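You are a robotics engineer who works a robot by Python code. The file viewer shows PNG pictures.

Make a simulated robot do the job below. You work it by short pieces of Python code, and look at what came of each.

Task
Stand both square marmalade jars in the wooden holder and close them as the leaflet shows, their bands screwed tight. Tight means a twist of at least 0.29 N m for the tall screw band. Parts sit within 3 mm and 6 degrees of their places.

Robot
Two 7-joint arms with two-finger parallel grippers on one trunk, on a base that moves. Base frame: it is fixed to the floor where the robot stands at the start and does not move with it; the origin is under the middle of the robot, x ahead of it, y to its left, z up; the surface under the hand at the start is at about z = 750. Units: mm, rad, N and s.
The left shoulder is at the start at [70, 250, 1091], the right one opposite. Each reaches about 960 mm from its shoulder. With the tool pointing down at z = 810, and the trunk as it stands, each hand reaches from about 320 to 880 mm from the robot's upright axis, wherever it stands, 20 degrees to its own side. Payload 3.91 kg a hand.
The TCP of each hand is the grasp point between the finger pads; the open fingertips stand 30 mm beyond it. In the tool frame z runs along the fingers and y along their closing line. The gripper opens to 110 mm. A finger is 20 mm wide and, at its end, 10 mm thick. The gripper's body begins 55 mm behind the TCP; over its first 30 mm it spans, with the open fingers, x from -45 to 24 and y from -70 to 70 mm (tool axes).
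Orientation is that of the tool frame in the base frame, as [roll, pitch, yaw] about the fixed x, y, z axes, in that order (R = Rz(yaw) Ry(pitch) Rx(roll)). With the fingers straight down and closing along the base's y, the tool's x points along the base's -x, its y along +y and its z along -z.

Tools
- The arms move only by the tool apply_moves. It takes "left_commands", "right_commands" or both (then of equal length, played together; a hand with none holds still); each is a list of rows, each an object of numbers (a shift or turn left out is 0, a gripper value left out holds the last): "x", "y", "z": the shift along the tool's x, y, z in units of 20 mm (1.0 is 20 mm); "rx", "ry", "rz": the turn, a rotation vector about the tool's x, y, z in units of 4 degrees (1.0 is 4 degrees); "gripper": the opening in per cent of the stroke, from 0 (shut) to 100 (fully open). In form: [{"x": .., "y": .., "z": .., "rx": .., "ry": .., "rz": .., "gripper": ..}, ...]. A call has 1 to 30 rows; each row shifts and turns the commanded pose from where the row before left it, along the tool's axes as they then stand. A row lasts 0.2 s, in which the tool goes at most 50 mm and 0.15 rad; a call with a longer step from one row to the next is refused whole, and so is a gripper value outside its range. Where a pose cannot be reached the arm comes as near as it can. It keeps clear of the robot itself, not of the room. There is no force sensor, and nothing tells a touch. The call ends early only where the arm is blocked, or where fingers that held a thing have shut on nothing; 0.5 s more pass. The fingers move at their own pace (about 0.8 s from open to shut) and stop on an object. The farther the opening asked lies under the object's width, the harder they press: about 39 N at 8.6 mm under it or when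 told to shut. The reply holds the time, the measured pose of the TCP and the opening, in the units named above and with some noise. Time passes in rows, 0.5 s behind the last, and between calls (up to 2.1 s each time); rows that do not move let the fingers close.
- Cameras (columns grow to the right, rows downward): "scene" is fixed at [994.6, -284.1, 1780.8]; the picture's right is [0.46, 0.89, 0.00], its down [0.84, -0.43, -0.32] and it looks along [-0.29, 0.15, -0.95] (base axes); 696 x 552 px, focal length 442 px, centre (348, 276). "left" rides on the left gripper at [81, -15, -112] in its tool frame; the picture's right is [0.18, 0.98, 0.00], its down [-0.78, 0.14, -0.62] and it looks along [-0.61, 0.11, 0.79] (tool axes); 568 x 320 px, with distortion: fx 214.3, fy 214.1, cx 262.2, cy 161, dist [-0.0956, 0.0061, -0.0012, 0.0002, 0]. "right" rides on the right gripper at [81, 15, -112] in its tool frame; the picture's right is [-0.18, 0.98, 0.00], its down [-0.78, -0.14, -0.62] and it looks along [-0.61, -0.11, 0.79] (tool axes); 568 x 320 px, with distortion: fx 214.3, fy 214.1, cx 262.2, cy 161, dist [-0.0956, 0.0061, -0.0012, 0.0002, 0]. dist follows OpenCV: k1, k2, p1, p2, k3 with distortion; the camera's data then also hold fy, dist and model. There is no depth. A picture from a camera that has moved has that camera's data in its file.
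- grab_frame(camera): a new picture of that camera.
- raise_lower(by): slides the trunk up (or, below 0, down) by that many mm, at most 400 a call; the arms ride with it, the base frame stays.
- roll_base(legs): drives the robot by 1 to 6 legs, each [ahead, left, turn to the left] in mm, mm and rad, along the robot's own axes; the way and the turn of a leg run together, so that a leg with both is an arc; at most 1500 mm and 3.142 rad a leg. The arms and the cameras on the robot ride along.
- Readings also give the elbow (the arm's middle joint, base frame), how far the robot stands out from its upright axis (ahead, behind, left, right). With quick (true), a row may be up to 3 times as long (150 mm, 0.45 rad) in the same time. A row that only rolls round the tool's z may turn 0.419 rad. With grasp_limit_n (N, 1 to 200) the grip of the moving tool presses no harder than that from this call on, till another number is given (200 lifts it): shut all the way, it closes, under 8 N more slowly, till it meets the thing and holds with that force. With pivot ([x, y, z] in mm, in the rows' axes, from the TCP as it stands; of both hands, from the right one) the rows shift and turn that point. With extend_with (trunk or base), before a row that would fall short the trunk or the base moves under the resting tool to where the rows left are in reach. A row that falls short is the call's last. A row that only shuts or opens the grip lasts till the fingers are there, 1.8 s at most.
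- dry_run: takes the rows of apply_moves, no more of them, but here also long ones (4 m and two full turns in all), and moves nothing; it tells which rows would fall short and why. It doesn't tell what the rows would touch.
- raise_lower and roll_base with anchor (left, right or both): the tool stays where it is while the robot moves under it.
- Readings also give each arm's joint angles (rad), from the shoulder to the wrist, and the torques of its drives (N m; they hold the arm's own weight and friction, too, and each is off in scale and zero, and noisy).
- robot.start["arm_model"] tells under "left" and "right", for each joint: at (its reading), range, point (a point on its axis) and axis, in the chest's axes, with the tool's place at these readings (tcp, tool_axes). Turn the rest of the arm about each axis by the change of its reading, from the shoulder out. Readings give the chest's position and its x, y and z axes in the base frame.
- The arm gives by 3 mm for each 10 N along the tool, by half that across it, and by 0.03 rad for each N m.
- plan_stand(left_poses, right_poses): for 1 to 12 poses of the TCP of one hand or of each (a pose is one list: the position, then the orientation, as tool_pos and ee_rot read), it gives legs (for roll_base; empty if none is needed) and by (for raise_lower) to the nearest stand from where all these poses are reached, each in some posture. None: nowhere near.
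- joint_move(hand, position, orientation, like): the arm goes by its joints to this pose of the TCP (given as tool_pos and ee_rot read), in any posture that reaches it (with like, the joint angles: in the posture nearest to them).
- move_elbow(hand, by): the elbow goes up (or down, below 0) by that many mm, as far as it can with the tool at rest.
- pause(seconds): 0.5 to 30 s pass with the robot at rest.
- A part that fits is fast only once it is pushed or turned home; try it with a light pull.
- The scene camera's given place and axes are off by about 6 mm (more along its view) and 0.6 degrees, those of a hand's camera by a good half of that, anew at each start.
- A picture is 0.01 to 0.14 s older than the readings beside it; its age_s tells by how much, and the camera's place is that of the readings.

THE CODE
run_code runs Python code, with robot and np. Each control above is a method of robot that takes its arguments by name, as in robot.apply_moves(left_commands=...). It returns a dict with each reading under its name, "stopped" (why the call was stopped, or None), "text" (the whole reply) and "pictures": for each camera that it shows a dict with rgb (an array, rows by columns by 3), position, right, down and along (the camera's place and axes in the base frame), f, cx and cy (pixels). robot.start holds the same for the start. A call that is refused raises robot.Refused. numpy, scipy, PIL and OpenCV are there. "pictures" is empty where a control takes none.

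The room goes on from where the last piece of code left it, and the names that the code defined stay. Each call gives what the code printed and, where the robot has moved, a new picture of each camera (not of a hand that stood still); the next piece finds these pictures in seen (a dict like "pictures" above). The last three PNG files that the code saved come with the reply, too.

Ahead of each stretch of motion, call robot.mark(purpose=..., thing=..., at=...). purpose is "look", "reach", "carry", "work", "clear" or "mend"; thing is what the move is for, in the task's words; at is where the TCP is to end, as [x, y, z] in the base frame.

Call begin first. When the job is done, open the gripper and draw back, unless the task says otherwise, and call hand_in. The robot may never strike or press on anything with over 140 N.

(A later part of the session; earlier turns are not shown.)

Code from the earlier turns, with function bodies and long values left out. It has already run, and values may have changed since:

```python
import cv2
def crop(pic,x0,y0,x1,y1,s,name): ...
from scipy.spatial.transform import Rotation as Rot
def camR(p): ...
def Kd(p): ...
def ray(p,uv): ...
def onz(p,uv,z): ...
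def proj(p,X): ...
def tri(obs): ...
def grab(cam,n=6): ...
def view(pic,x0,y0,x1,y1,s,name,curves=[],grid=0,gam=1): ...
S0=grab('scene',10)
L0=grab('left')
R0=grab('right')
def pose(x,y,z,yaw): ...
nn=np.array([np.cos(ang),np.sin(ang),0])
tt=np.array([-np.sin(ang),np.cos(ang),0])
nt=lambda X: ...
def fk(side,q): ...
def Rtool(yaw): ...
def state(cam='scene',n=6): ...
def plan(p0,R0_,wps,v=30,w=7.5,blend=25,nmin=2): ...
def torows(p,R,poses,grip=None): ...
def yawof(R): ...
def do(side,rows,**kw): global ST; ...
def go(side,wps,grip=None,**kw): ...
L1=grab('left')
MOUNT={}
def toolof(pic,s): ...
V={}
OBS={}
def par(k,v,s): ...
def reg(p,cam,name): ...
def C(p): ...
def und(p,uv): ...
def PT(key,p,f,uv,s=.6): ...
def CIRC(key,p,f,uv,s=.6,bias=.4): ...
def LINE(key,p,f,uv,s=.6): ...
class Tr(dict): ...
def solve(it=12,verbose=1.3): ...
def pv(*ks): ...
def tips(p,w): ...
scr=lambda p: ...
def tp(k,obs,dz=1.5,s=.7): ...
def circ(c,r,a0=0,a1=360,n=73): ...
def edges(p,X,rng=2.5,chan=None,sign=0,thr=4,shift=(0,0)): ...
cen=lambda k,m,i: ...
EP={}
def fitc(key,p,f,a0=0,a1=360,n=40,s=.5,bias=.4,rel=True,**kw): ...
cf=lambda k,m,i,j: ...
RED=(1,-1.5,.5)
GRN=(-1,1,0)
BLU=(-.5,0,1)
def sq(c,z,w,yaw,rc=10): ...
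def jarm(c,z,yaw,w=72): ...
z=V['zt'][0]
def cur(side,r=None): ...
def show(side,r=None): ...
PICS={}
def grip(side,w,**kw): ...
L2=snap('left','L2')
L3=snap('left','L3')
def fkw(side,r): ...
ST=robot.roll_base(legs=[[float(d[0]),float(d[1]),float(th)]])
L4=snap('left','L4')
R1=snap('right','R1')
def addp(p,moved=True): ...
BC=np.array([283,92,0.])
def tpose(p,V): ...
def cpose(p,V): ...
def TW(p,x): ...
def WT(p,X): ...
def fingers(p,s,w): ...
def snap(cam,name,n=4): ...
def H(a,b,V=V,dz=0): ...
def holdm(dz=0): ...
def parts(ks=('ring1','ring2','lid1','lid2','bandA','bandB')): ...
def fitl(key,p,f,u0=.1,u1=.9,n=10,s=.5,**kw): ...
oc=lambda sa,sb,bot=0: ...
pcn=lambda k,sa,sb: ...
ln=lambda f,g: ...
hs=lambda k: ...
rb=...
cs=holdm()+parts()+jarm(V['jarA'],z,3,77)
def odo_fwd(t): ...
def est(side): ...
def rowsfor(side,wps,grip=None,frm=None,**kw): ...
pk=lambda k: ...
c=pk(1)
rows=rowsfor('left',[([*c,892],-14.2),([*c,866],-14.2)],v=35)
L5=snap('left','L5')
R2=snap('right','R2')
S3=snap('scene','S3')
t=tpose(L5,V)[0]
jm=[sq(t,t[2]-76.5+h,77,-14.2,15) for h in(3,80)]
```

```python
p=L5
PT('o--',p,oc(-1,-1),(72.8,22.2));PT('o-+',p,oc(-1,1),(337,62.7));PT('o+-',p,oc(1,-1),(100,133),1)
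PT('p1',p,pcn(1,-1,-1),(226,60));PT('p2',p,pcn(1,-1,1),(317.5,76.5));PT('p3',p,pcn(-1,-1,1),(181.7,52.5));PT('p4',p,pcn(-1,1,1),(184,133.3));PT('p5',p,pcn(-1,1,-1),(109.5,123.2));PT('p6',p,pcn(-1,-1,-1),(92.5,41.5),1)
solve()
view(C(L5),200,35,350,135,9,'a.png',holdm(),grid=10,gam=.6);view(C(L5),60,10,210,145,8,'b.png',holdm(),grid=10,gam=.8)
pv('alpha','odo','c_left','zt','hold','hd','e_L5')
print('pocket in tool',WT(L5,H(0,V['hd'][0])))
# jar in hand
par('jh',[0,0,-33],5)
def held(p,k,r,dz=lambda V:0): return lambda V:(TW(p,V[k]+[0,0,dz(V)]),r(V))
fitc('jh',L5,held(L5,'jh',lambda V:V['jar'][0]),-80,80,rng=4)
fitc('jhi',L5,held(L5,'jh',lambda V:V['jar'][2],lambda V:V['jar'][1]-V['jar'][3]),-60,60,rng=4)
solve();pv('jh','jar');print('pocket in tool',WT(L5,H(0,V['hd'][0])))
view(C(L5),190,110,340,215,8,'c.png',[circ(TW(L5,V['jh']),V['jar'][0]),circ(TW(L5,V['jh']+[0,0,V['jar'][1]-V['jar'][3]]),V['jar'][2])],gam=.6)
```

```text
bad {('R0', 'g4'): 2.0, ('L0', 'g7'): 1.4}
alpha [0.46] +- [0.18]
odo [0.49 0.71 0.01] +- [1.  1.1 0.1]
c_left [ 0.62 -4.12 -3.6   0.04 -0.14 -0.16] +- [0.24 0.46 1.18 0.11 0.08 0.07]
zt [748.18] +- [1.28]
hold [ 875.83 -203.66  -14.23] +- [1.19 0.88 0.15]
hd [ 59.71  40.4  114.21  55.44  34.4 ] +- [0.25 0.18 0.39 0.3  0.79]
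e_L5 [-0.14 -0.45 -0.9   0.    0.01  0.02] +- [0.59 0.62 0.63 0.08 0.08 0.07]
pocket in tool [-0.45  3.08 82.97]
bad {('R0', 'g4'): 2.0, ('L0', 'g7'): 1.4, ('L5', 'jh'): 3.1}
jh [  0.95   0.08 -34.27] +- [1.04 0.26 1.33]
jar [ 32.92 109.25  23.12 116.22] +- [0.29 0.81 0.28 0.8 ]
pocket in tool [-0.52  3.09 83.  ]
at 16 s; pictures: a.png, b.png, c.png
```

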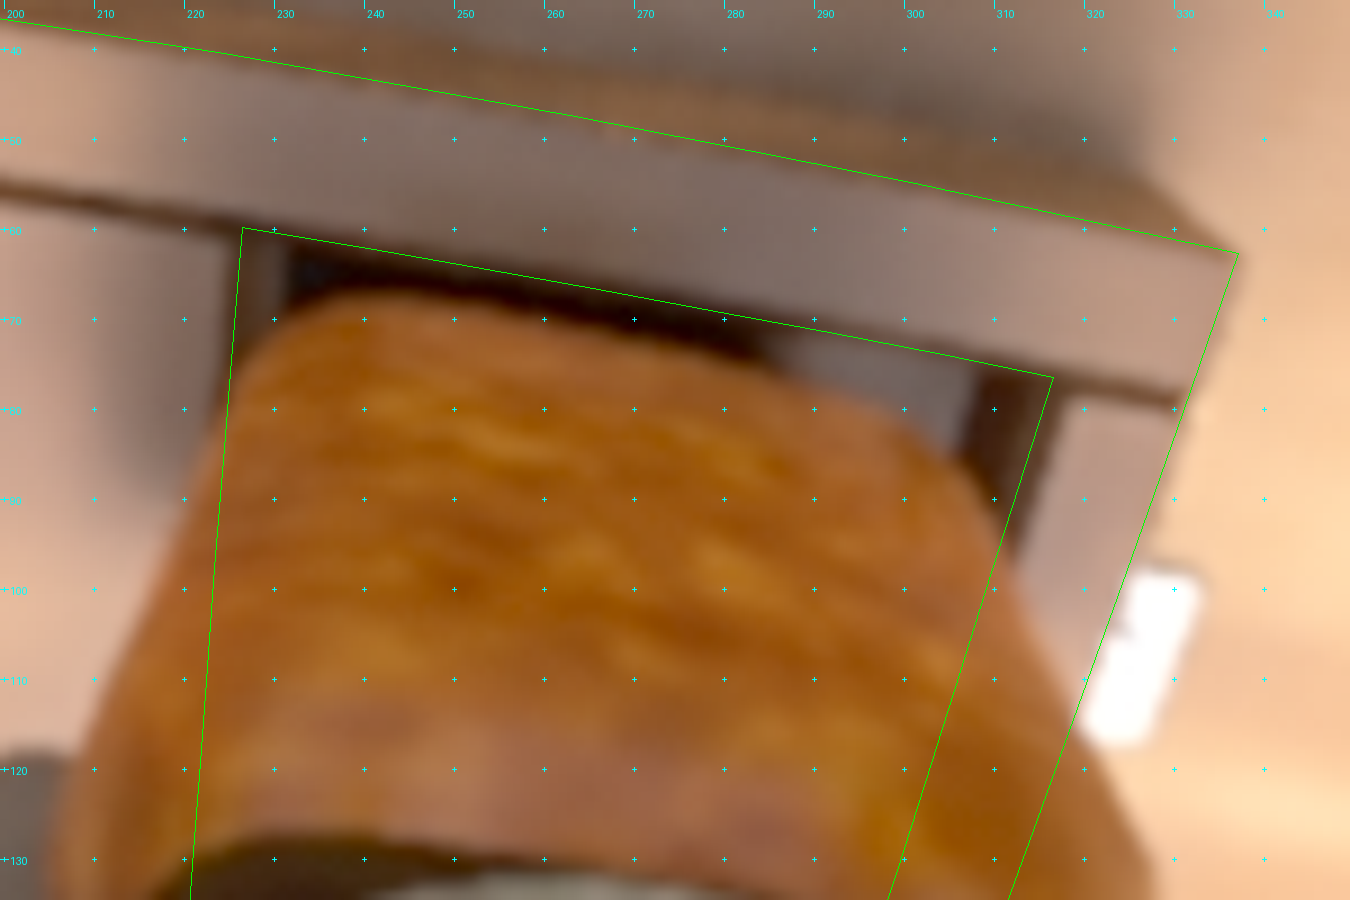

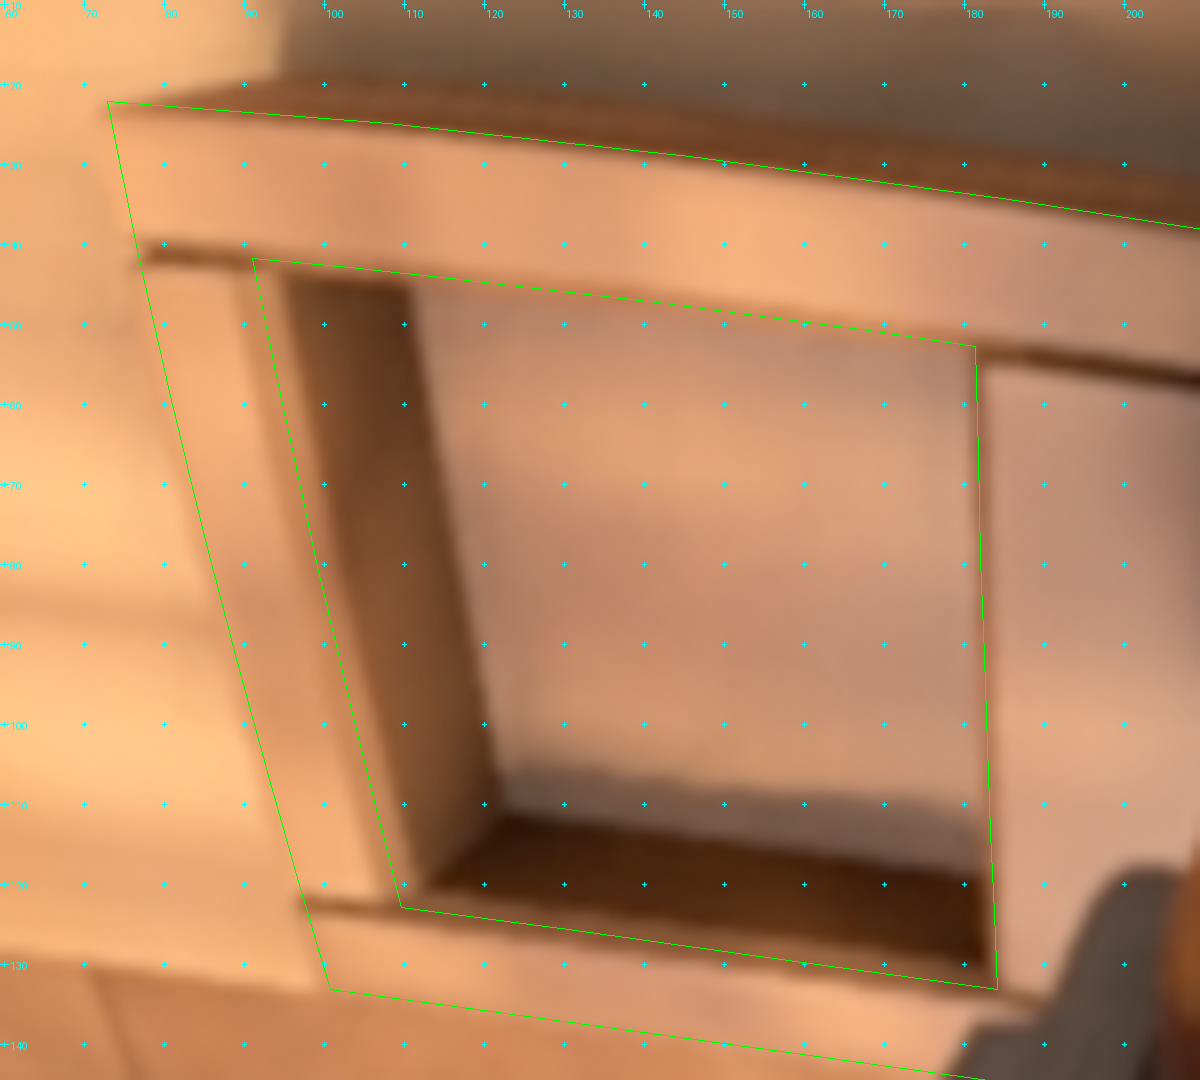

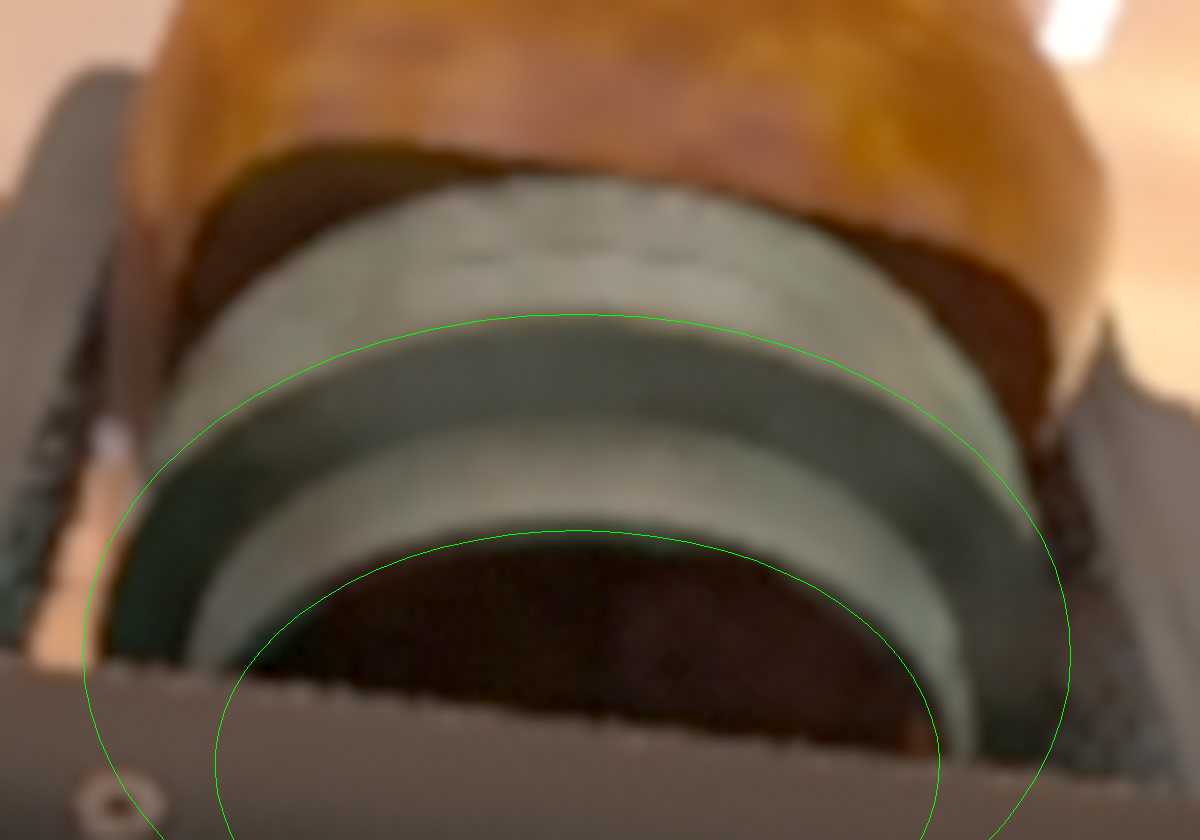

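```python
for p in(L0,L1):
    CIRC('jarBo',p,cf('jarB','jar',0,1),EP[(p['name'],'jarBo')],.8,2);CIRC('jarBi',p,cf('jarB','jar',2,3),EP[(p['name'],'jarBi')],.8,2)
for p in(S0,R0,L0,L1): OBS.pop((p['name'],'jarB'),None)
par('lip',[25.3,24.5],2)
V['jar'][0]=31.8;V['jar'][2]=22.3
for it in range(2):
    p=L5;top=lambda V:V['jar'][1]-V['jar'][3]
    fitc('jh',p,held(p,'jh',lambda V:V['jar'][0]),-70,90,rng=2.5,thr=2)
    fitc('jhi',p,held(p,'jh',lambda V:V['jar'][2],top),-50,50,rng=3,chan=(0,1,0),sign=1,thr=2,bias=1.5)
    fitc('jhl',p,held(p,'jh',lambda V:V['lip'][0]),-75,75,rng=3,chan=(0,1,0),sign=-1,thr=2)
    p=L2
    fitc('jo',p,cf('jarB','jar',0,1),-90,90,rng=3,thr=2)
    fitc('jl',p,lambda V:(np.r_[V['jarB'],V['zt']+V['jar'][1]],V['lip'][0]),-75,75,rng=3,chan=(0,1,0),sign=-1,thr=1.5)
    solve()
pv('jh','jar','lip','zt','jarB','alpha');print('pocket in tool',WT(L5,H(0,V['hd'][0])),'jar in L2',WT(L2,cen('jarB','jar',1)(V)))
for zz in(0,3,6,9): print(zz,nt(onz(C(L5),(122.3,110.3),V['zt'][0]+zz)-H(0,-V['hd'][0])))
for zz in(0,-3,-5): print(zz,nt(onz(C(L5),(112,120.5),H(0,0)[2]+zz)-H(0,-V['hd'][0])),nt(onz(C(L5),(182.5,130.5),H(0,0)[2]+zz)-H(0,-V['hd'][0])))
view(C(L5),190,110,340,215,8,'c.png',[circ(TW(L5,V['jh']),V['jar'][0]),circ(TW(L5,V['jh']),V['lip'][0]),circ(TW(L5,V['jh']+[0,0,V['jar'][1]-V['jar'][3]]),V['jar'][2])],gam=.6)
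```

```text
bad {('R0', 'g4'): 1.9, ('L0', 'g7'): 1.4}
Traceback (most recent call last):
  File "code24", line 9, in <module>
    fitc('jhi',p,held(p,'jh',lambda V:V['jar'][2],top),-50,50,rng=3,chan=(0,1,0),sign=1,thr=2,bias=1.5)
    ~~~~^^^^^^^^^^^^^^^^^^^^^^^^^^^^^^^^^^^^^^^^^^^^^^^^^^^^^^^^^^^^^^^^^^^^^^^^^^^^^^^^^^^^^^^^^^^^^^^
  File "code14", line 6, in fitc
    e=np.vstack([x for x in es if len(x)]); EP[(p['name'],key)]=e; CIRC(key,p,f,e,s,bias)
ValueError: need at least one array to concatenate
at 16 s; pictures: none, as the robot has not moved
```

```python
def fitc(key,p,f,a0=0,a1=360,n=40,s=.5,bias=.4,rel=True,**kw):
    c,r=f(V)[:2]; b=np.degrees(np.arctan2(*(p['position']-c)[[1,0]])) if rel else 0
    arcs=a0 if isinstance(a0,list) else [(a0,a1)]
    es=[x for x in [edges(p,circ(c,r,b+x,b+y,max(4,int(n*(y-x)/360))),**kw) for x,y in arcs] if len(x)]
    if not es: print('no edge',p['name'],key);OBS.pop((p['name'],key),None);return
    e=np.vstack(es); EP[(p['name'],key)]=e; CIRC(key,p,f,e,s,bias)
def ep(p):
    return [q for k,e in EP.items() if k[0]==p['name'] and k in OBS for q in C(p)['position']+100*ray(C(p),e)]
OBS.pop(('L5','jhi'))
fitc('jht',L5,held(L5,'jh',lambda V:V['lip'][1],top),-70,70,rng=3,chan=(0,1,0),sign=1,thr=2)
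solve()
pv('jh','jar','lip','zt','jarB','alpha');print('pocket in tool',WT(L5,H(0,V['hd'][0])),'jar in L2',WT(L2,cen('jarB','jar',1)(V)))
for zz in(0,3,6,9): print(zz,nt(onz(C(L5),(122.3,110.3),V['zt'][0]+zz)-H(0,-V['hd'][0])))
for zz in(0,-3,-5): print(zz,nt(onz(C(L5),(112,120.5),H(0,0)[2]+zz)-H(0,-V['hd'][0])),nt(onz(C(L5),(182.5,130.5),H(0,0)[2]+zz)-H(0,-V['hd'][0])))
view(C(L5),190,110,340,215,8,'c.png',[circ(TW(L5,V['jh']),V['jar'][0]),circ(TW(L5,V['jh']),V['lip'][0]),circ(TW(L5,V['jh']+[0,0,V['jar'][1]-V['jar'][3]]),V['lip'][1])]+ep(L5),gam=.6)
```

```text
bad {('R0', 'g4'): 1.9}
jh [ -0.4    0.18 -33.24] +- [0.98 0.25 1.26]
jar [ 33.05 109.48  22.25 116.61] +- [0.27 0.8  0.39 0.82]
lip [26.06 24.66] +- [0.26 0.35]
zt [747.83] +- [1.25]
jarB [608.29 195.08] +- [0.79 0.59]
alpha [0.52] +- [0.17]
pocket in tool [-0.53  3.07 83.03] jar in L2 [ -0.23   1.07 -33.03]
0 [ 42.83 -45.06 -34.69]
3 [ 41.14 -43.15 -31.69]
6 [ 39.44 -41.23 -28.69]
9 [ 37.74 -39.32 -25.69]
0 [ 37.04 -37.1    0.  ] [37.36 38.68  0.  ]
-3 [ 38.95 -39.24  -3.  ] [39.27 37.71 -3.  ]
-5 [ 40.22 -40.66  -5.  ] [40.55 37.06 -5.  ]
at 16 s; pictures: c.png
```

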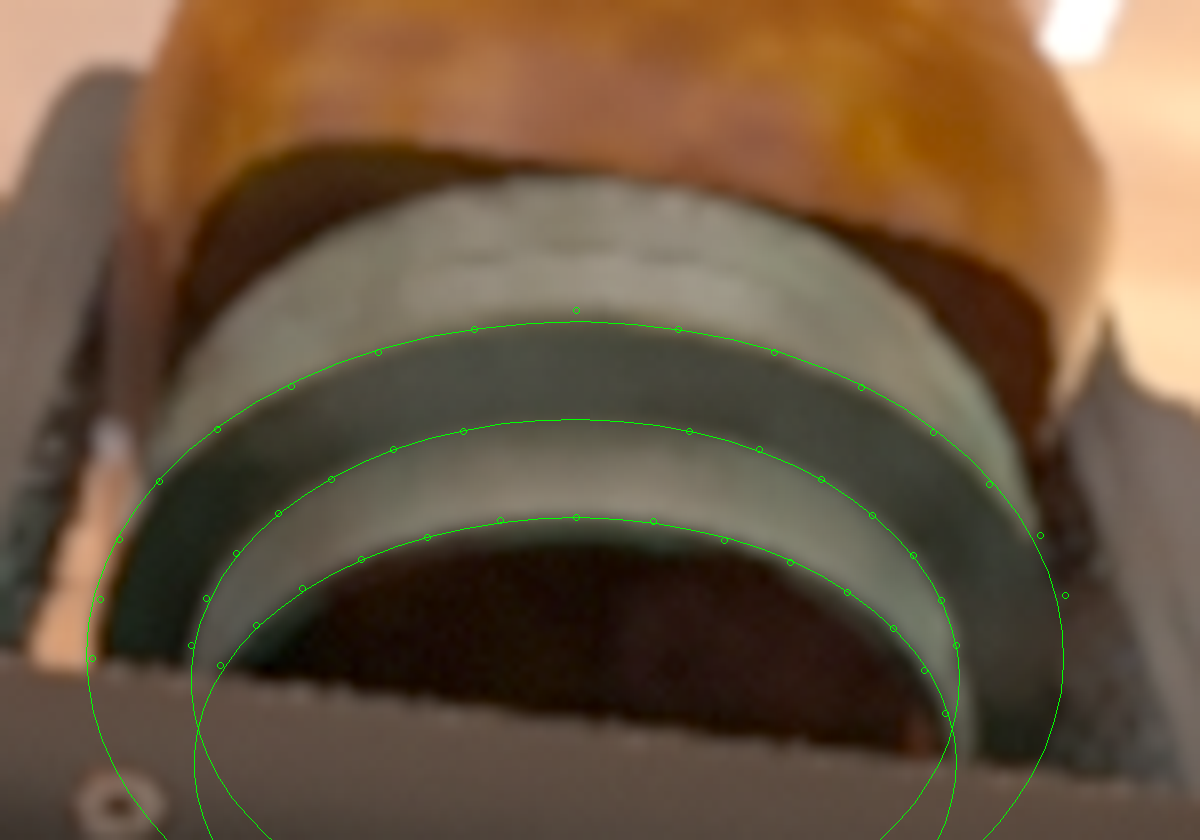

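```python
def rel(side,steps,**kw):
    """steps: (x,y,z mm, rz deg) in tool axes"""
    return do(side,[dict(x=float(s[0])/20,y=float(s[1])/20,z=float(s[2])/20,rz=(float(s[3])/4 if len(s)>3 else 0.)) for s in steps],**kw)
rel('left',[(-.1,2.9,1.5,-.3),(0,0,3),(0,0,5),(0,0,6),(0,0,7),(0,0,6),(0,0,4),(0,0,2.3)])
L6=snap('left','L6');view(C(L6),60,0,400,220,4,'a.png',holdm(),gam=.7);print(WT(L6,H(0,V['hd'][0])))
```

```text
left t 17.5 stop None pos [ 889.53 -144.93  833.45] read [889.4, -146.3, 833.0] yaw -14.0 tilt [ 0.1  -0.01] w 76.3 elbow nt [ 677.  373. 1087.] 
   q [1.018, 0.03, -1.321, 0.981, 0.984, -1.438, 0.99] tau [27.63, -6.03, 9.04, 7.39, 0.02, 0.1, -0.02] chest z 1291.6
[-0.76 -0.92 50.7 ]
at 17 s; pictures: scene, left, a.png
```

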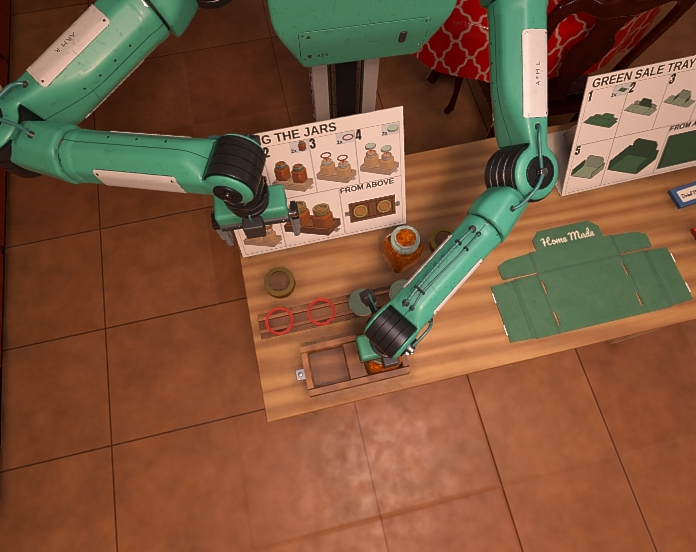

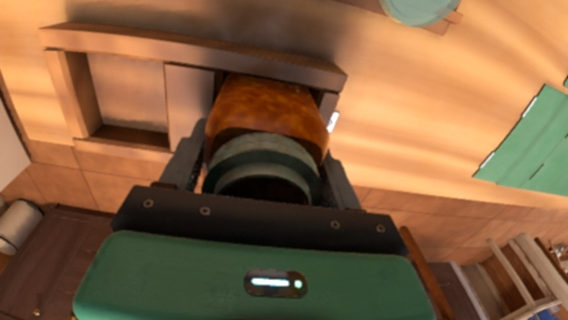

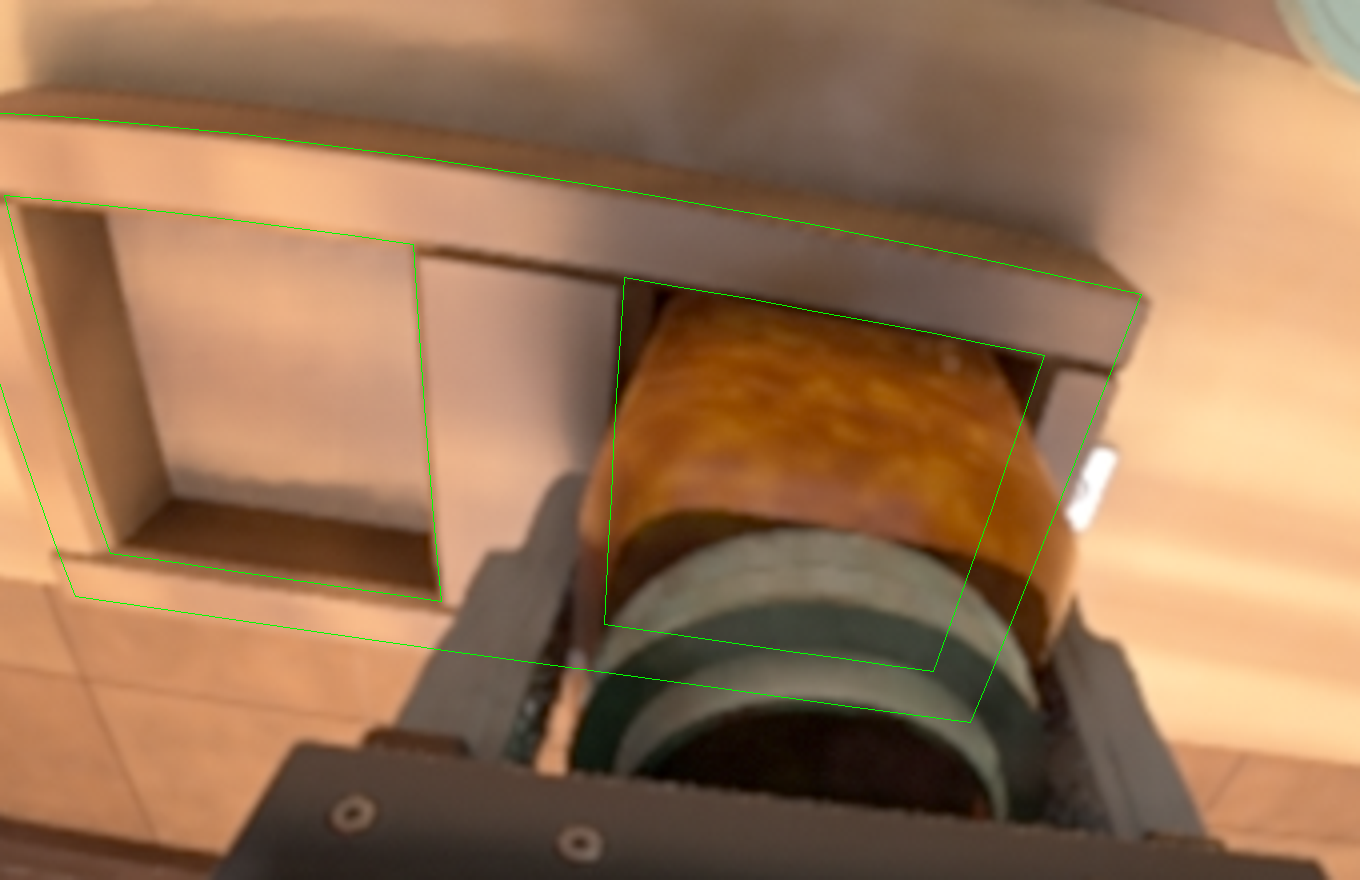

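```python
def fake(side,pos,yaw):
    R=Rtool(yaw);q=dict(L0 if side=='left' else R0);q['position']=np.array(pos)+R.apply(MOUNT[side][0]);q['right'],q['down'],q['along']=R.apply(MOUNT[side][1]);return q
W=lambda n,t,z:n*nn+t*tt+[0,0,z]
for pos in(W(800,390,900),W(800,390,950),W(850,370,930),W(880,350,920)):
    for yaw in(-35,-45,-55):
        q=fake('left',pos,yaw);print(nt(pos),yaw,proj(q,np.array([[*pk(1),868],[*pk(-1),868],[*V['lid2'],770],[*V['ring2'],765]])).round().tolist())
```

```text
[800. 390. 900.] -35 [[53.0, 232.0], [6.0, 233.0], [84.0, 101.0], [-3.0, 129.0]]
[800. 390. 900.] -45 [[89.0, 252.0], [47.0, 259.0], [100.0, 128.0], [27.0, 165.0]]
[800. 390. 900.] -55 [[124.0, 268.0], [88.0, 278.0], [118.0, 150.0], [60.0, 193.0]]
[800. 390. 950.] -35 [[73.0, 205.0], [25.0, 210.0], [106.0, 87.0], [20.0, 114.0]]
[800. 390. 950.] -45 [[105.0, 225.0], [63.0, 235.0], [119.0, 111.0], [46.0, 148.0]]
[800. 390. 950.] -55 [[137.0, 240.0], [101.0, 254.0], [134.0, 132.0], [76.0, 176.0]]
[850. 370. 930.] -35 [[51.0, 190.0], [1.0, 197.0], [89.0, 51.0], [-2.0, 90.0]]
[850. 370. 930.] -45 [[82.0, 214.0], [39.0, 226.0], [98.0, 81.0], [23.0, 129.0]]
[850. 370. 930.] -55 [[113.0, 232.0], [77.0, 249.0], [110.0, 107.0], [51.0, 161.0]]
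[880. 350. 920.] -35 [[39.0, 176.0], [-11.0, 186.0], [84.0, 22.0], [-11.0, 70.0]]
[880. 350. 920.] -45 [[69.0, 203.0], [25.0, 218.0], [88.0, 55.0], [10.0, 113.0]]
[880. 350. 920.] -55 [[100.0, 223.0], [63.0, 242.0], [97.0, 85.0], [37.0, 148.0]]
at 17 s; pictures: none, as the robot has not moved
```

```python
wl=W(850,370,930)
robot.mark(purpose='clear',thing='marmalade jar',at=wl.tolist())
t=est('left')[0]
do('left',[{'gripper':94/1.1}]+rowsfor('left',[([t[0],t[1],930],-14.2),(wl,-42)],v=38,blend=15))
robot.mark(purpose='reach',thing='second marmalade jar',at=[*map(float,V['jarA']),825])
go('right',[([*(V['jarA']-[5,25]),945],3),([*V['jarA'],912],3)],v=40)
R3=snap('right','R3');L7=snap('left','L7');S4=snap('scene','S4')
z=V['zt'][0]
def jarm(c,z,yaw,w=76): return [sq(c,z+3,w,yaw,17),sq(c,z+82,w,yaw,17),circ([*c,z+V['jar'][1]],V['jar'][0]),circ([*c,z+V['jar'][3]],V['jar'][2])]
cs=holdm()+parts()+jarm(V['jarA'],z,3)+jarm(pk(1),z+8,-14.2)
view(C(R3),130,20,410,220,5,'a.png',cs,gam=.8);view(C(L7),0,0,250,260,4.5,'b.png',cs);view(C(S4),285,290,440,405,8,'c.png',cs)
```

```text
left t 21.1 stop None pos [913.69 151.51 927.75] read [913.7, 150.1, 928.9] yaw -41.9 tilt [-0.18  0.04] w 94.4 elbow nt [ 610.  653. 1143.] 
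   q [1.021, 0.785, -1.251, 1.705, 1.183, -1.538, 0.447] tau [20.75, 4.1, 9.55, 3.11, -0.11, -0.12, 0.05] chest z 1290.9
right t 24.2 stop None pos [694.74  18.19 913.05] read [697.3, 18.2, 914.0] yaw 3.0 tilt [-0.33 -0.11] w 109.8 elbow nt [ 643. -178. 1100.] 
   q [1.063, 0.208, -1.557, 1.845, -2.073, 1.618, -1.887] tau [20.31, -2.34, 8.22, 4.56, 0.12, -0.02, 0.01] chest z 1289.9
at 24 s; pictures: scene, right, left, a.png, b.png, c.png
```

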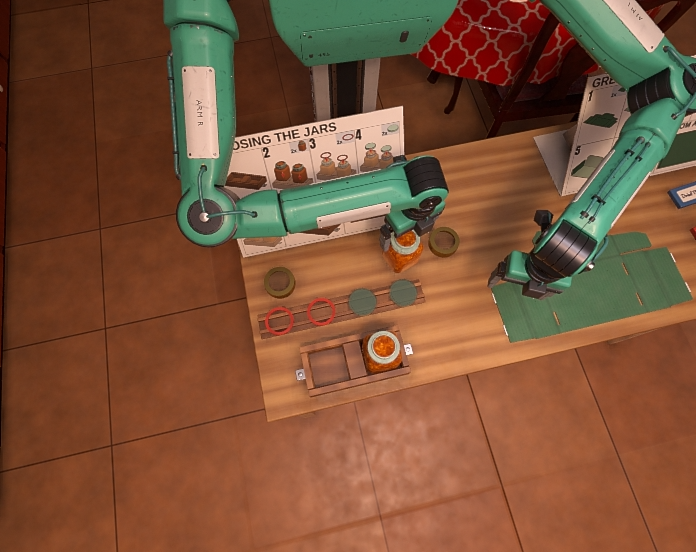

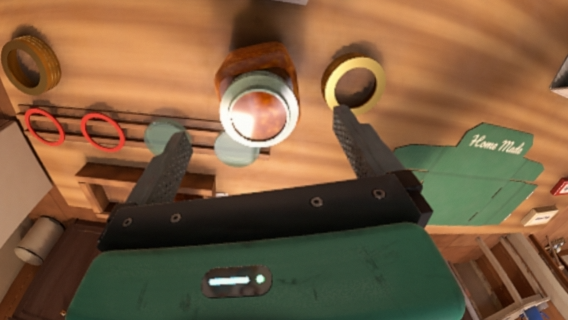

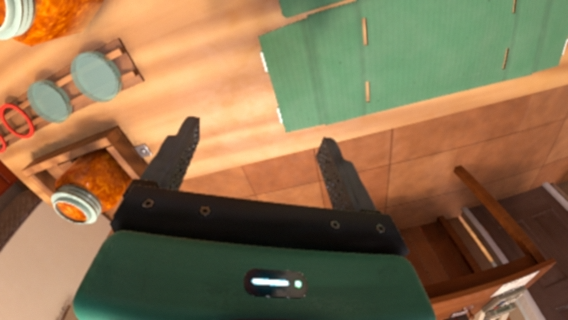

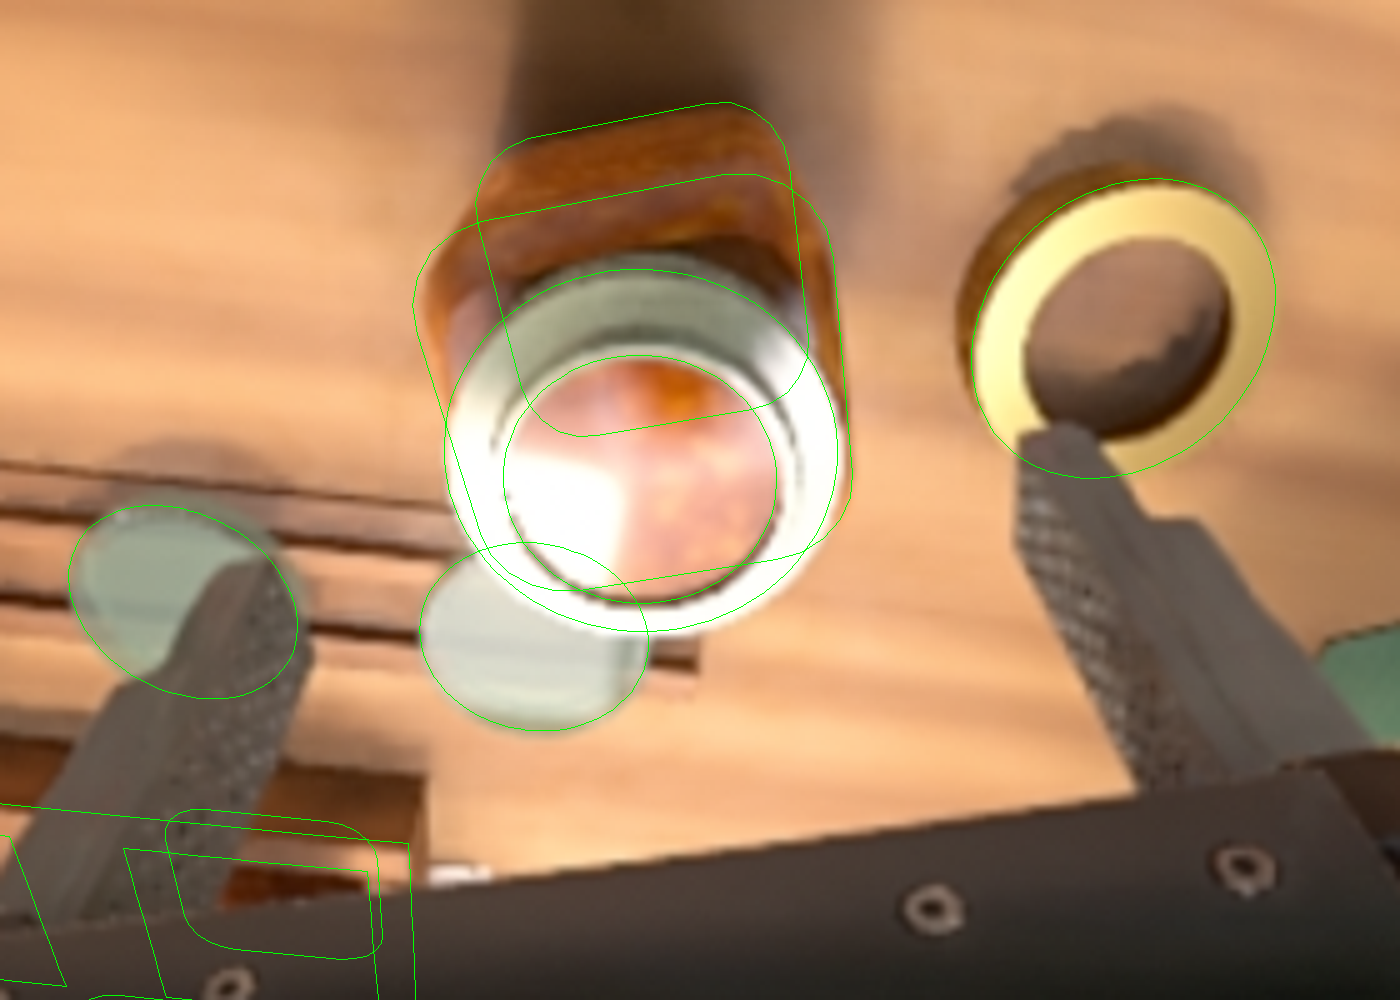

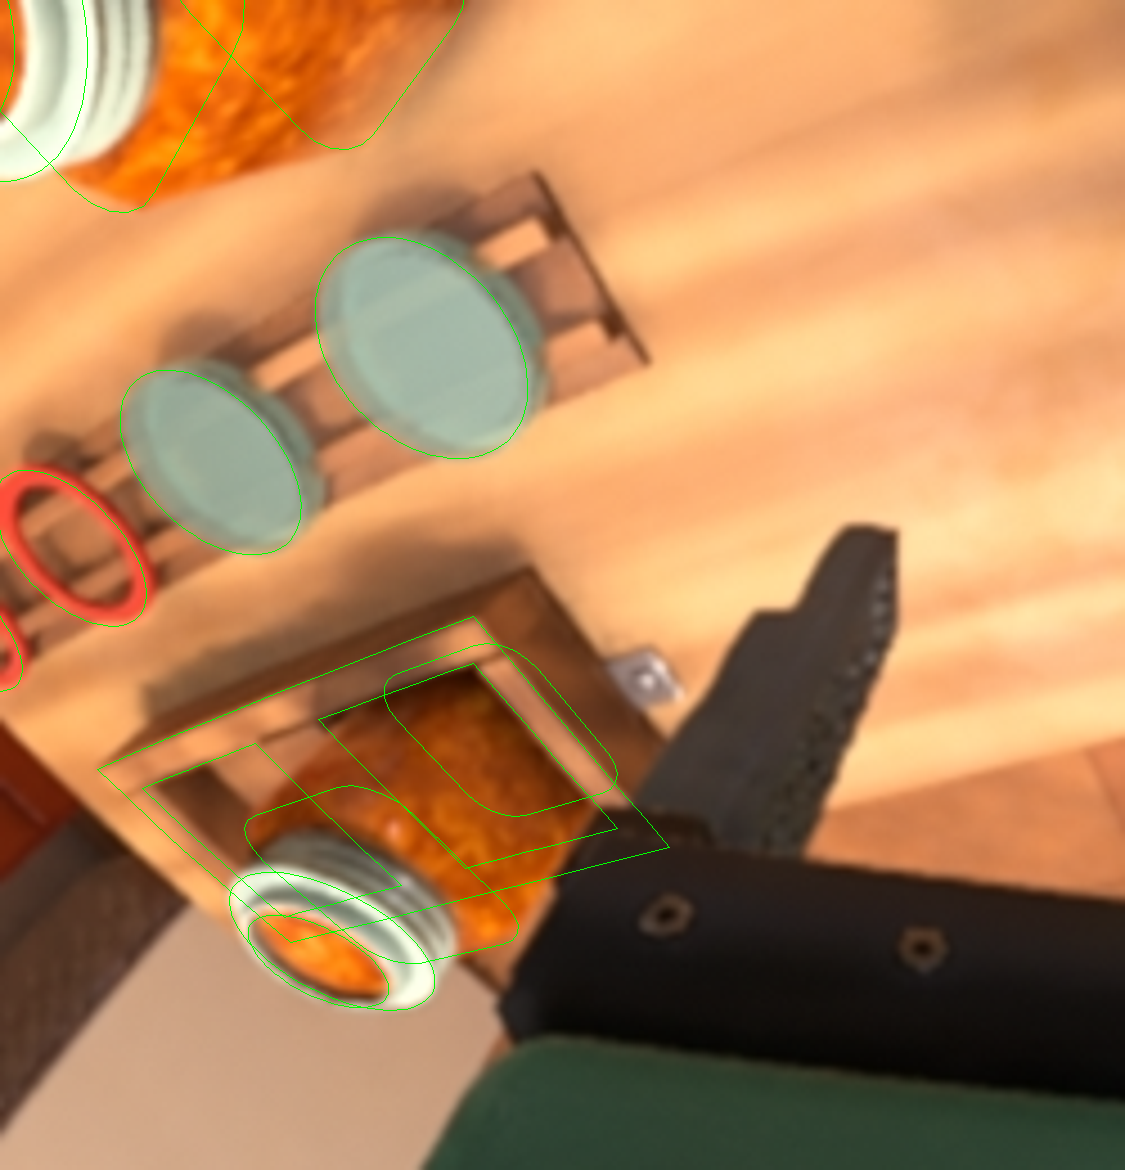

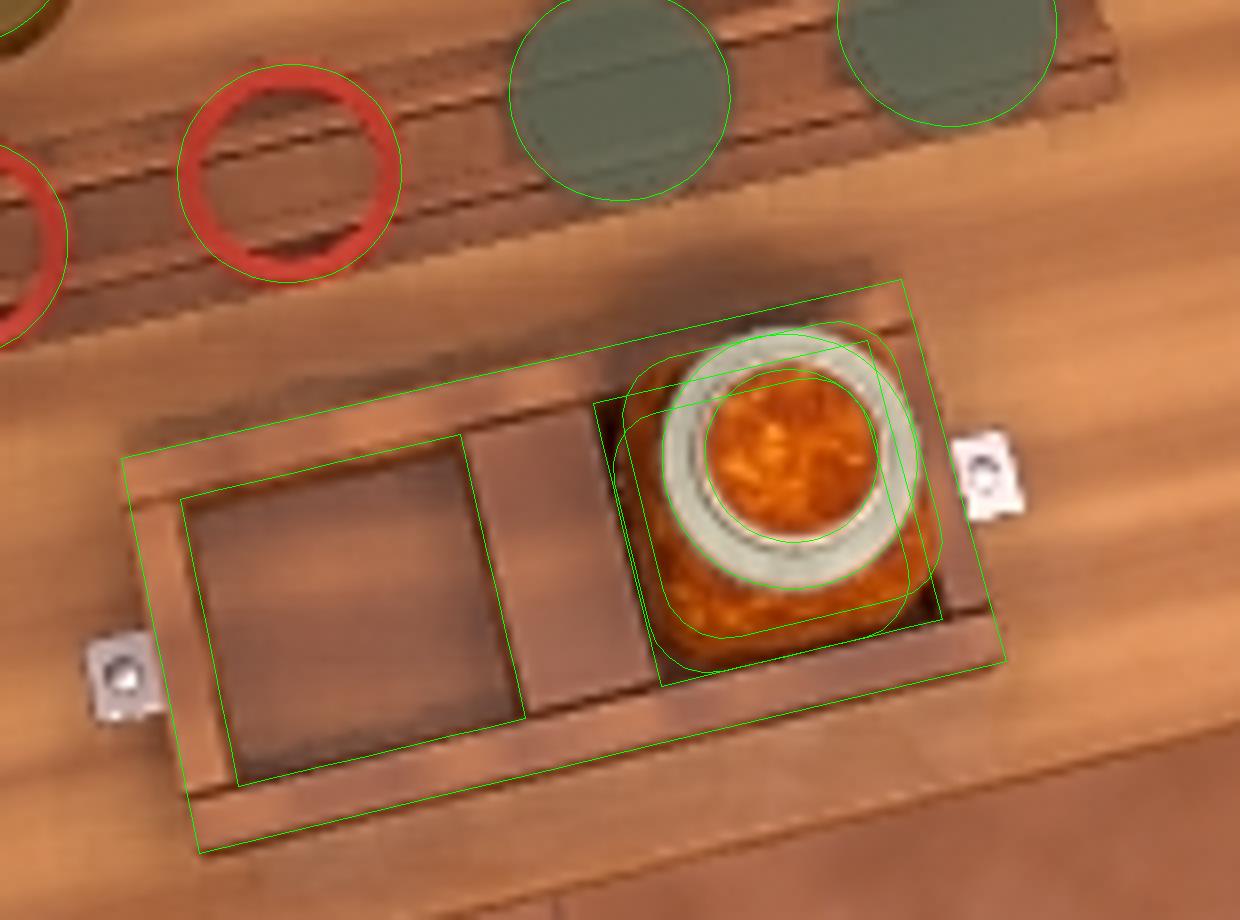

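```python
def fit_ring(p,k):
    fitc(k+'o',p,cf(k,'ring',0,2),90,270,chan=RED,sign=-1,rng=2.5,thr=8);fitc(k+'i',p,cf(k,'ring',1,2),-90,90,chan=RED,sign=1,rng=2.5,thr=8)
    fitc(k+'ob',p,rb(k,0),-90,90,chan=RED,sign=-1,rng=2.5,thr=8);fitc(k+'ib',p,rb(k,1),90,270,chan=RED,sign=1,rng=2.5,thr=8)
for k in('ring1','ring2'): fit_ring(R3,k)
fit_ring(L7,'ring2')
for k in('lid1','lid2'): fitc(k+'o',L7,cf(k,'lid',0,1),80,280,chan=GRN)
fitc('bandBo',R3,cf('bandB','band',0,2),-90,60);fitc('bandBi',R3,cf('bandB','band',1,2),-200,90)
fitc('jarAo',R3,cf('jarA','jar',0,1),70,290,chan=BLU,sign=-1,bias=2,s=.7)
fitc('jarAi',R3,cf('jarA','jar',2,3),chan=(0,1,0),sign=1,bias=2,s=.8)
PT('o-+',L7,oc(-1,1),(104.8,136.7));PT('b-+',L7,oc(-1,1,1),(117,125.3),.8);PT('s+',L7,hs(1),(143.3,150.4))
par('J2',pk(1),2);par('J1',pk(-1),2);par('fl',8,2)
jc=lambda k,m,i,j:lambda V:(np.r_[V[k],V['zt']+V['fl']+V['jar'][j]],V[m][i])
fitc('J2o',S4,jc('J2','jar',0,1),80,280,chan=BLU,sign=-1);fitc('J2i',S4,jc('J2','jar',2,3),-90,90,chan=BLU,sign=1)
fitc('J2o',L7,jc('J2','jar',0,1),-150,150,chan=(0,1,0),sign=-1,bias=1,s=.7,rng=2)
solve();pv('alpha','odo','c_right','zt','jarA','jar','J2','fl','e_R3');print(pk(1),WT(R3,cen('jarA','jar',1)(V)))
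c=V['jarA'];zz=V['zt'][0]+76.5
go('right',[([*c,890],3),([*c,zz],3)],grip=96,v=25,frm=R3)
R4=snap('right','R4');view(C(R4),130,20,410,220,5,'a.png',jarm(V['jarA'],z,3)+fingers(R4,'right',96),gam=.7);print(WT(R4,cen('jarA','jar',1)(V)))
```

```text
bad {('R0', 'g4'): 1.9}
alpha [0.48] +- [0.15]
odo [0.48 0.28 0.02] +- [0.8  0.94 0.08]
c_right [ 2.27 -0.33  3.08  0.53 -0.18 -0.12] +- [0.25 0.44 1.09 0.11 0.07 0.07]
zt [747.89] +- [1.17]
jarA [695.99  18.29] +- [0.79 0.59]
jar [ 33.   109.37  22.3  116.45] +- [0.24 0.7  0.35 0.73]
J2 [ 890.02 -145.46] +- [0.94 0.89]
fl [8.69] +- [0.71]
e_R3 [-0.41 -0.23 -0.84  0.    0.04 -0.02] +- [0.53 0.52 0.52 0.07 0.07 0.06]
[ 890.84 -146.2 ] [-0.28 -0.04 55.41]
right t 25.8 stop None pos [695.39  17.62 825.59] read [695.5, 18.3, 823.2] yaw 3.0 tilt [ 0.26 -0.04] w 95.9 elbow nt [ 621. -179. 1064.] 
   q [0.958, 0.204, -1.642, 1.71, -2.201, 1.475, -1.95] tau [19.19, -2.7, 7.33, 5.08, -0.04, -0.13, -0.01] chest z 1290.3
[ -0.18  -0.14 -32.82]
at 26 s; pictures: scene, right, a.png
```

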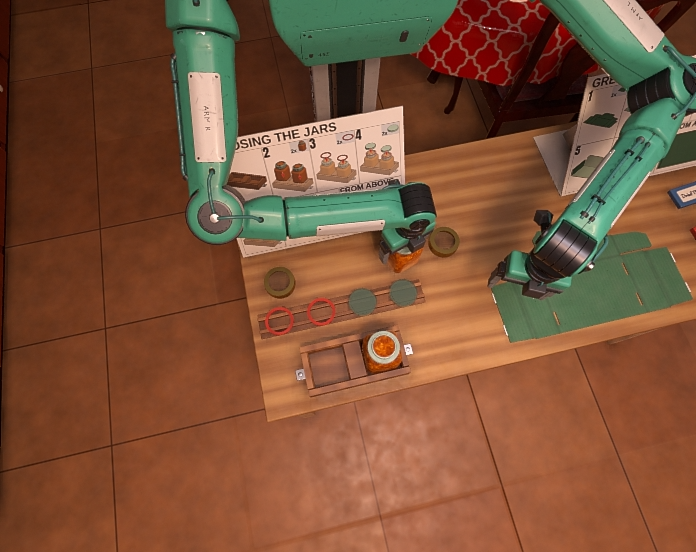

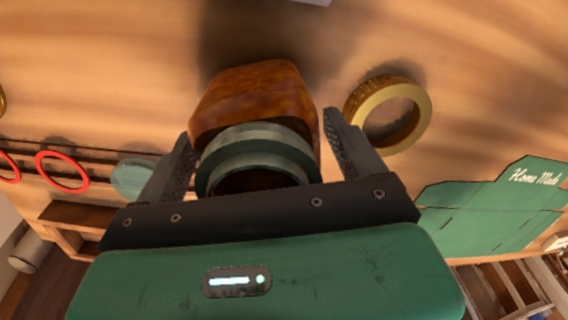

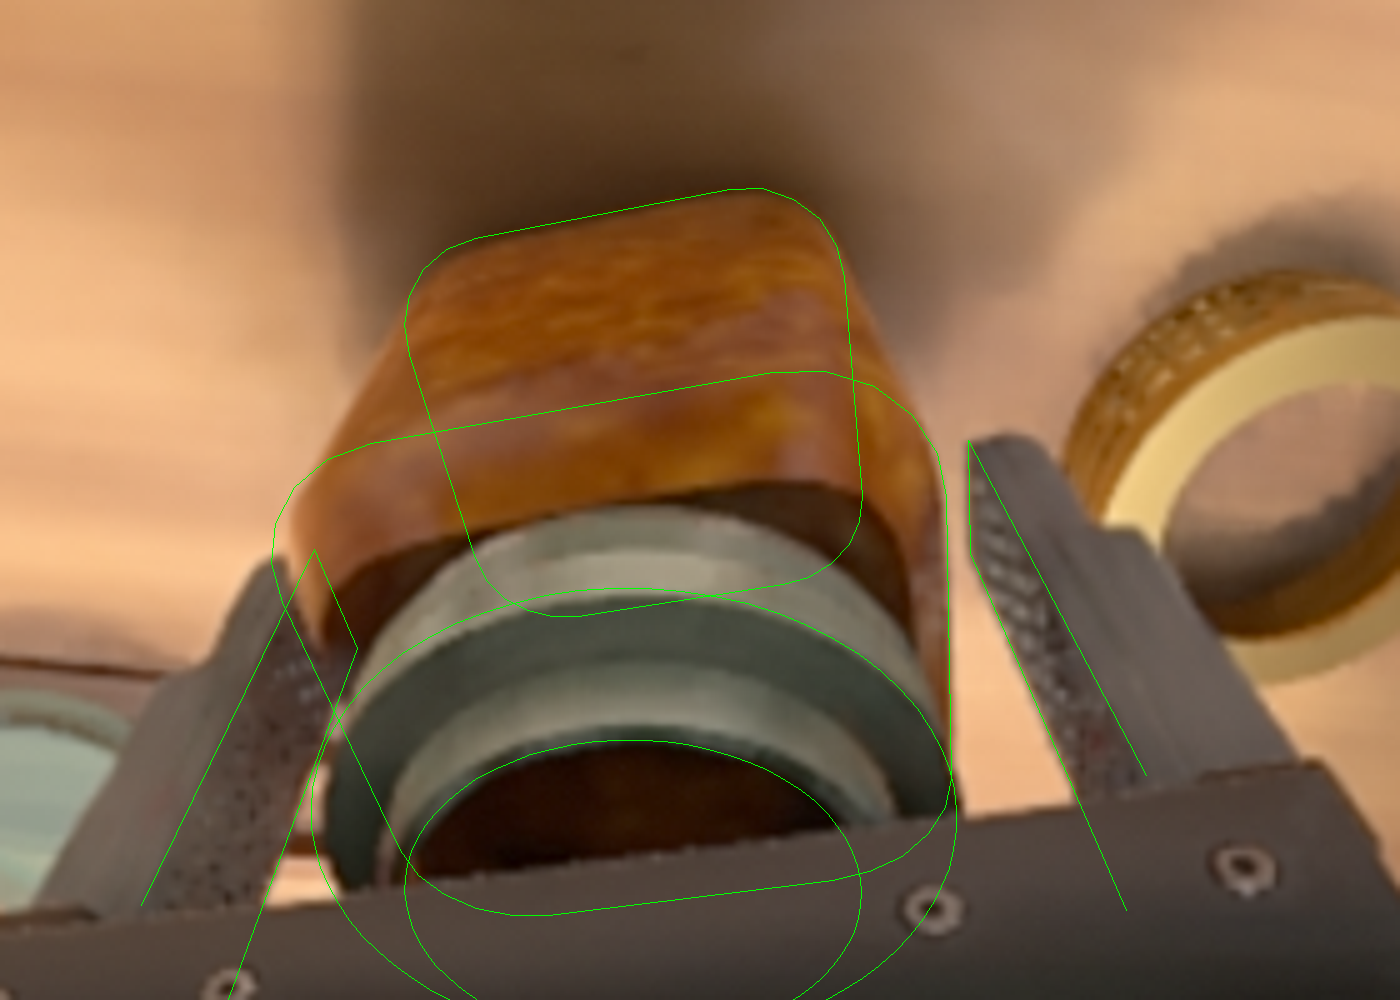

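```python
grip('right',0);assert 72<ST['right_gripper_width']<80
c=pk(-1);robot.mark(purpose='carry',thing='second marmalade jar',at=[*map(float,c),833])
go('right',[([*V['jarA'],890],3),(W(780,-42,895),-12),([*c,890],-14.2),([*c,866],-14.2)],v=35,blend=30)
R5=snap('right','R5')
fitc('jo',R4,cf('jarA','jar',0,1),-90,90,rng=3,thr=2)
fitc('jl',R4,lambda V:(np.r_[V['jarA'],V['zt']+V['jar'][1]],V['lip'][0]),-75,75,rng=3,chan=(0,1,0),sign=-1,thr=1.5)
fitc('jt',R4,lambda V:(np.r_[V['jarA'],V['zt']+V['jar'][3]],V['lip'][1]),-65,65,rng=3,chan=(0,1,0),sign=1,thr=1.5)
fit_ring(R4,'ring2');fitc('bandBo',R4,cf('bandB','band',0,2),0,250);fitc('bandBi',R4,cf('bandB','band',1,2),0,250)
solve();pv('zt','jar','lip','e_R4');print('jar in hand',WT(R4,cen('jarA','jar',1)(V)),'pocket',WT(R5,H(0,-V['hd'][0])))
view(C(R5),160,10,470,150,4.5,'a.png',holdm(),grid=10,gam=.7);view(C(R5),170,30,320,130,9,'b.png',holdm(),grid=10,gam=.6);view(C(R4),0,50,450,220,3,'c.png',ep(R4),gam=.7)
```

```text
right t 26.9 stop None pos [695.13  17.83 825.64] read [695.2, 18.5, 823.2] yaw 3.0 tilt [ 0.23 -0.09] w 76.2 elbow nt [ 621. -179. 1064.] 
   q [0.958, 0.202, -1.642, 1.712, -2.201, 1.477, -1.948] tau [19.34, -3.99, 7.42, 5.2, 0.32, 0.39, -0.01] chest z 1290.3
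right t 30.6 stop None pos [ 859.46 -263.92  864.75] read [859.9, -263.6, 865.8] yaw -13.8 tilt [-0.06 -0.2 ] w 76.2 elbow nt [ 622. -283. 1134.] 
   q [1.121, 0.475, -1.445, 1.3, -1.941, 1.384, -2.379] tau [29.99, 0.37, 10.42, 3.46, 0.05, -0.06, -0.07] chest z 1291.1
bad {('R0', 'g4'): 1.9, ('R4', 'jo'): 2.1}
zt [748.2] +- [1.14]
jar [ 33.07 109.11  22.27 116.16] +- [0.18 0.65 0.35 0.68]
lip [26.11 24.74] +- [0.18 0.22]
e_R4 [-0.18 -0.56 -0.62  0.06  0.04 -0.04] +- [0.45 0.45 0.52 0.06 0.07 0.06]
jar in hand [ -0.5    0.63 -33.62] pocket [-0.73  2.07 82.26]
at 31 s; pictures: scene, right, a.png, b.png, c.png
```

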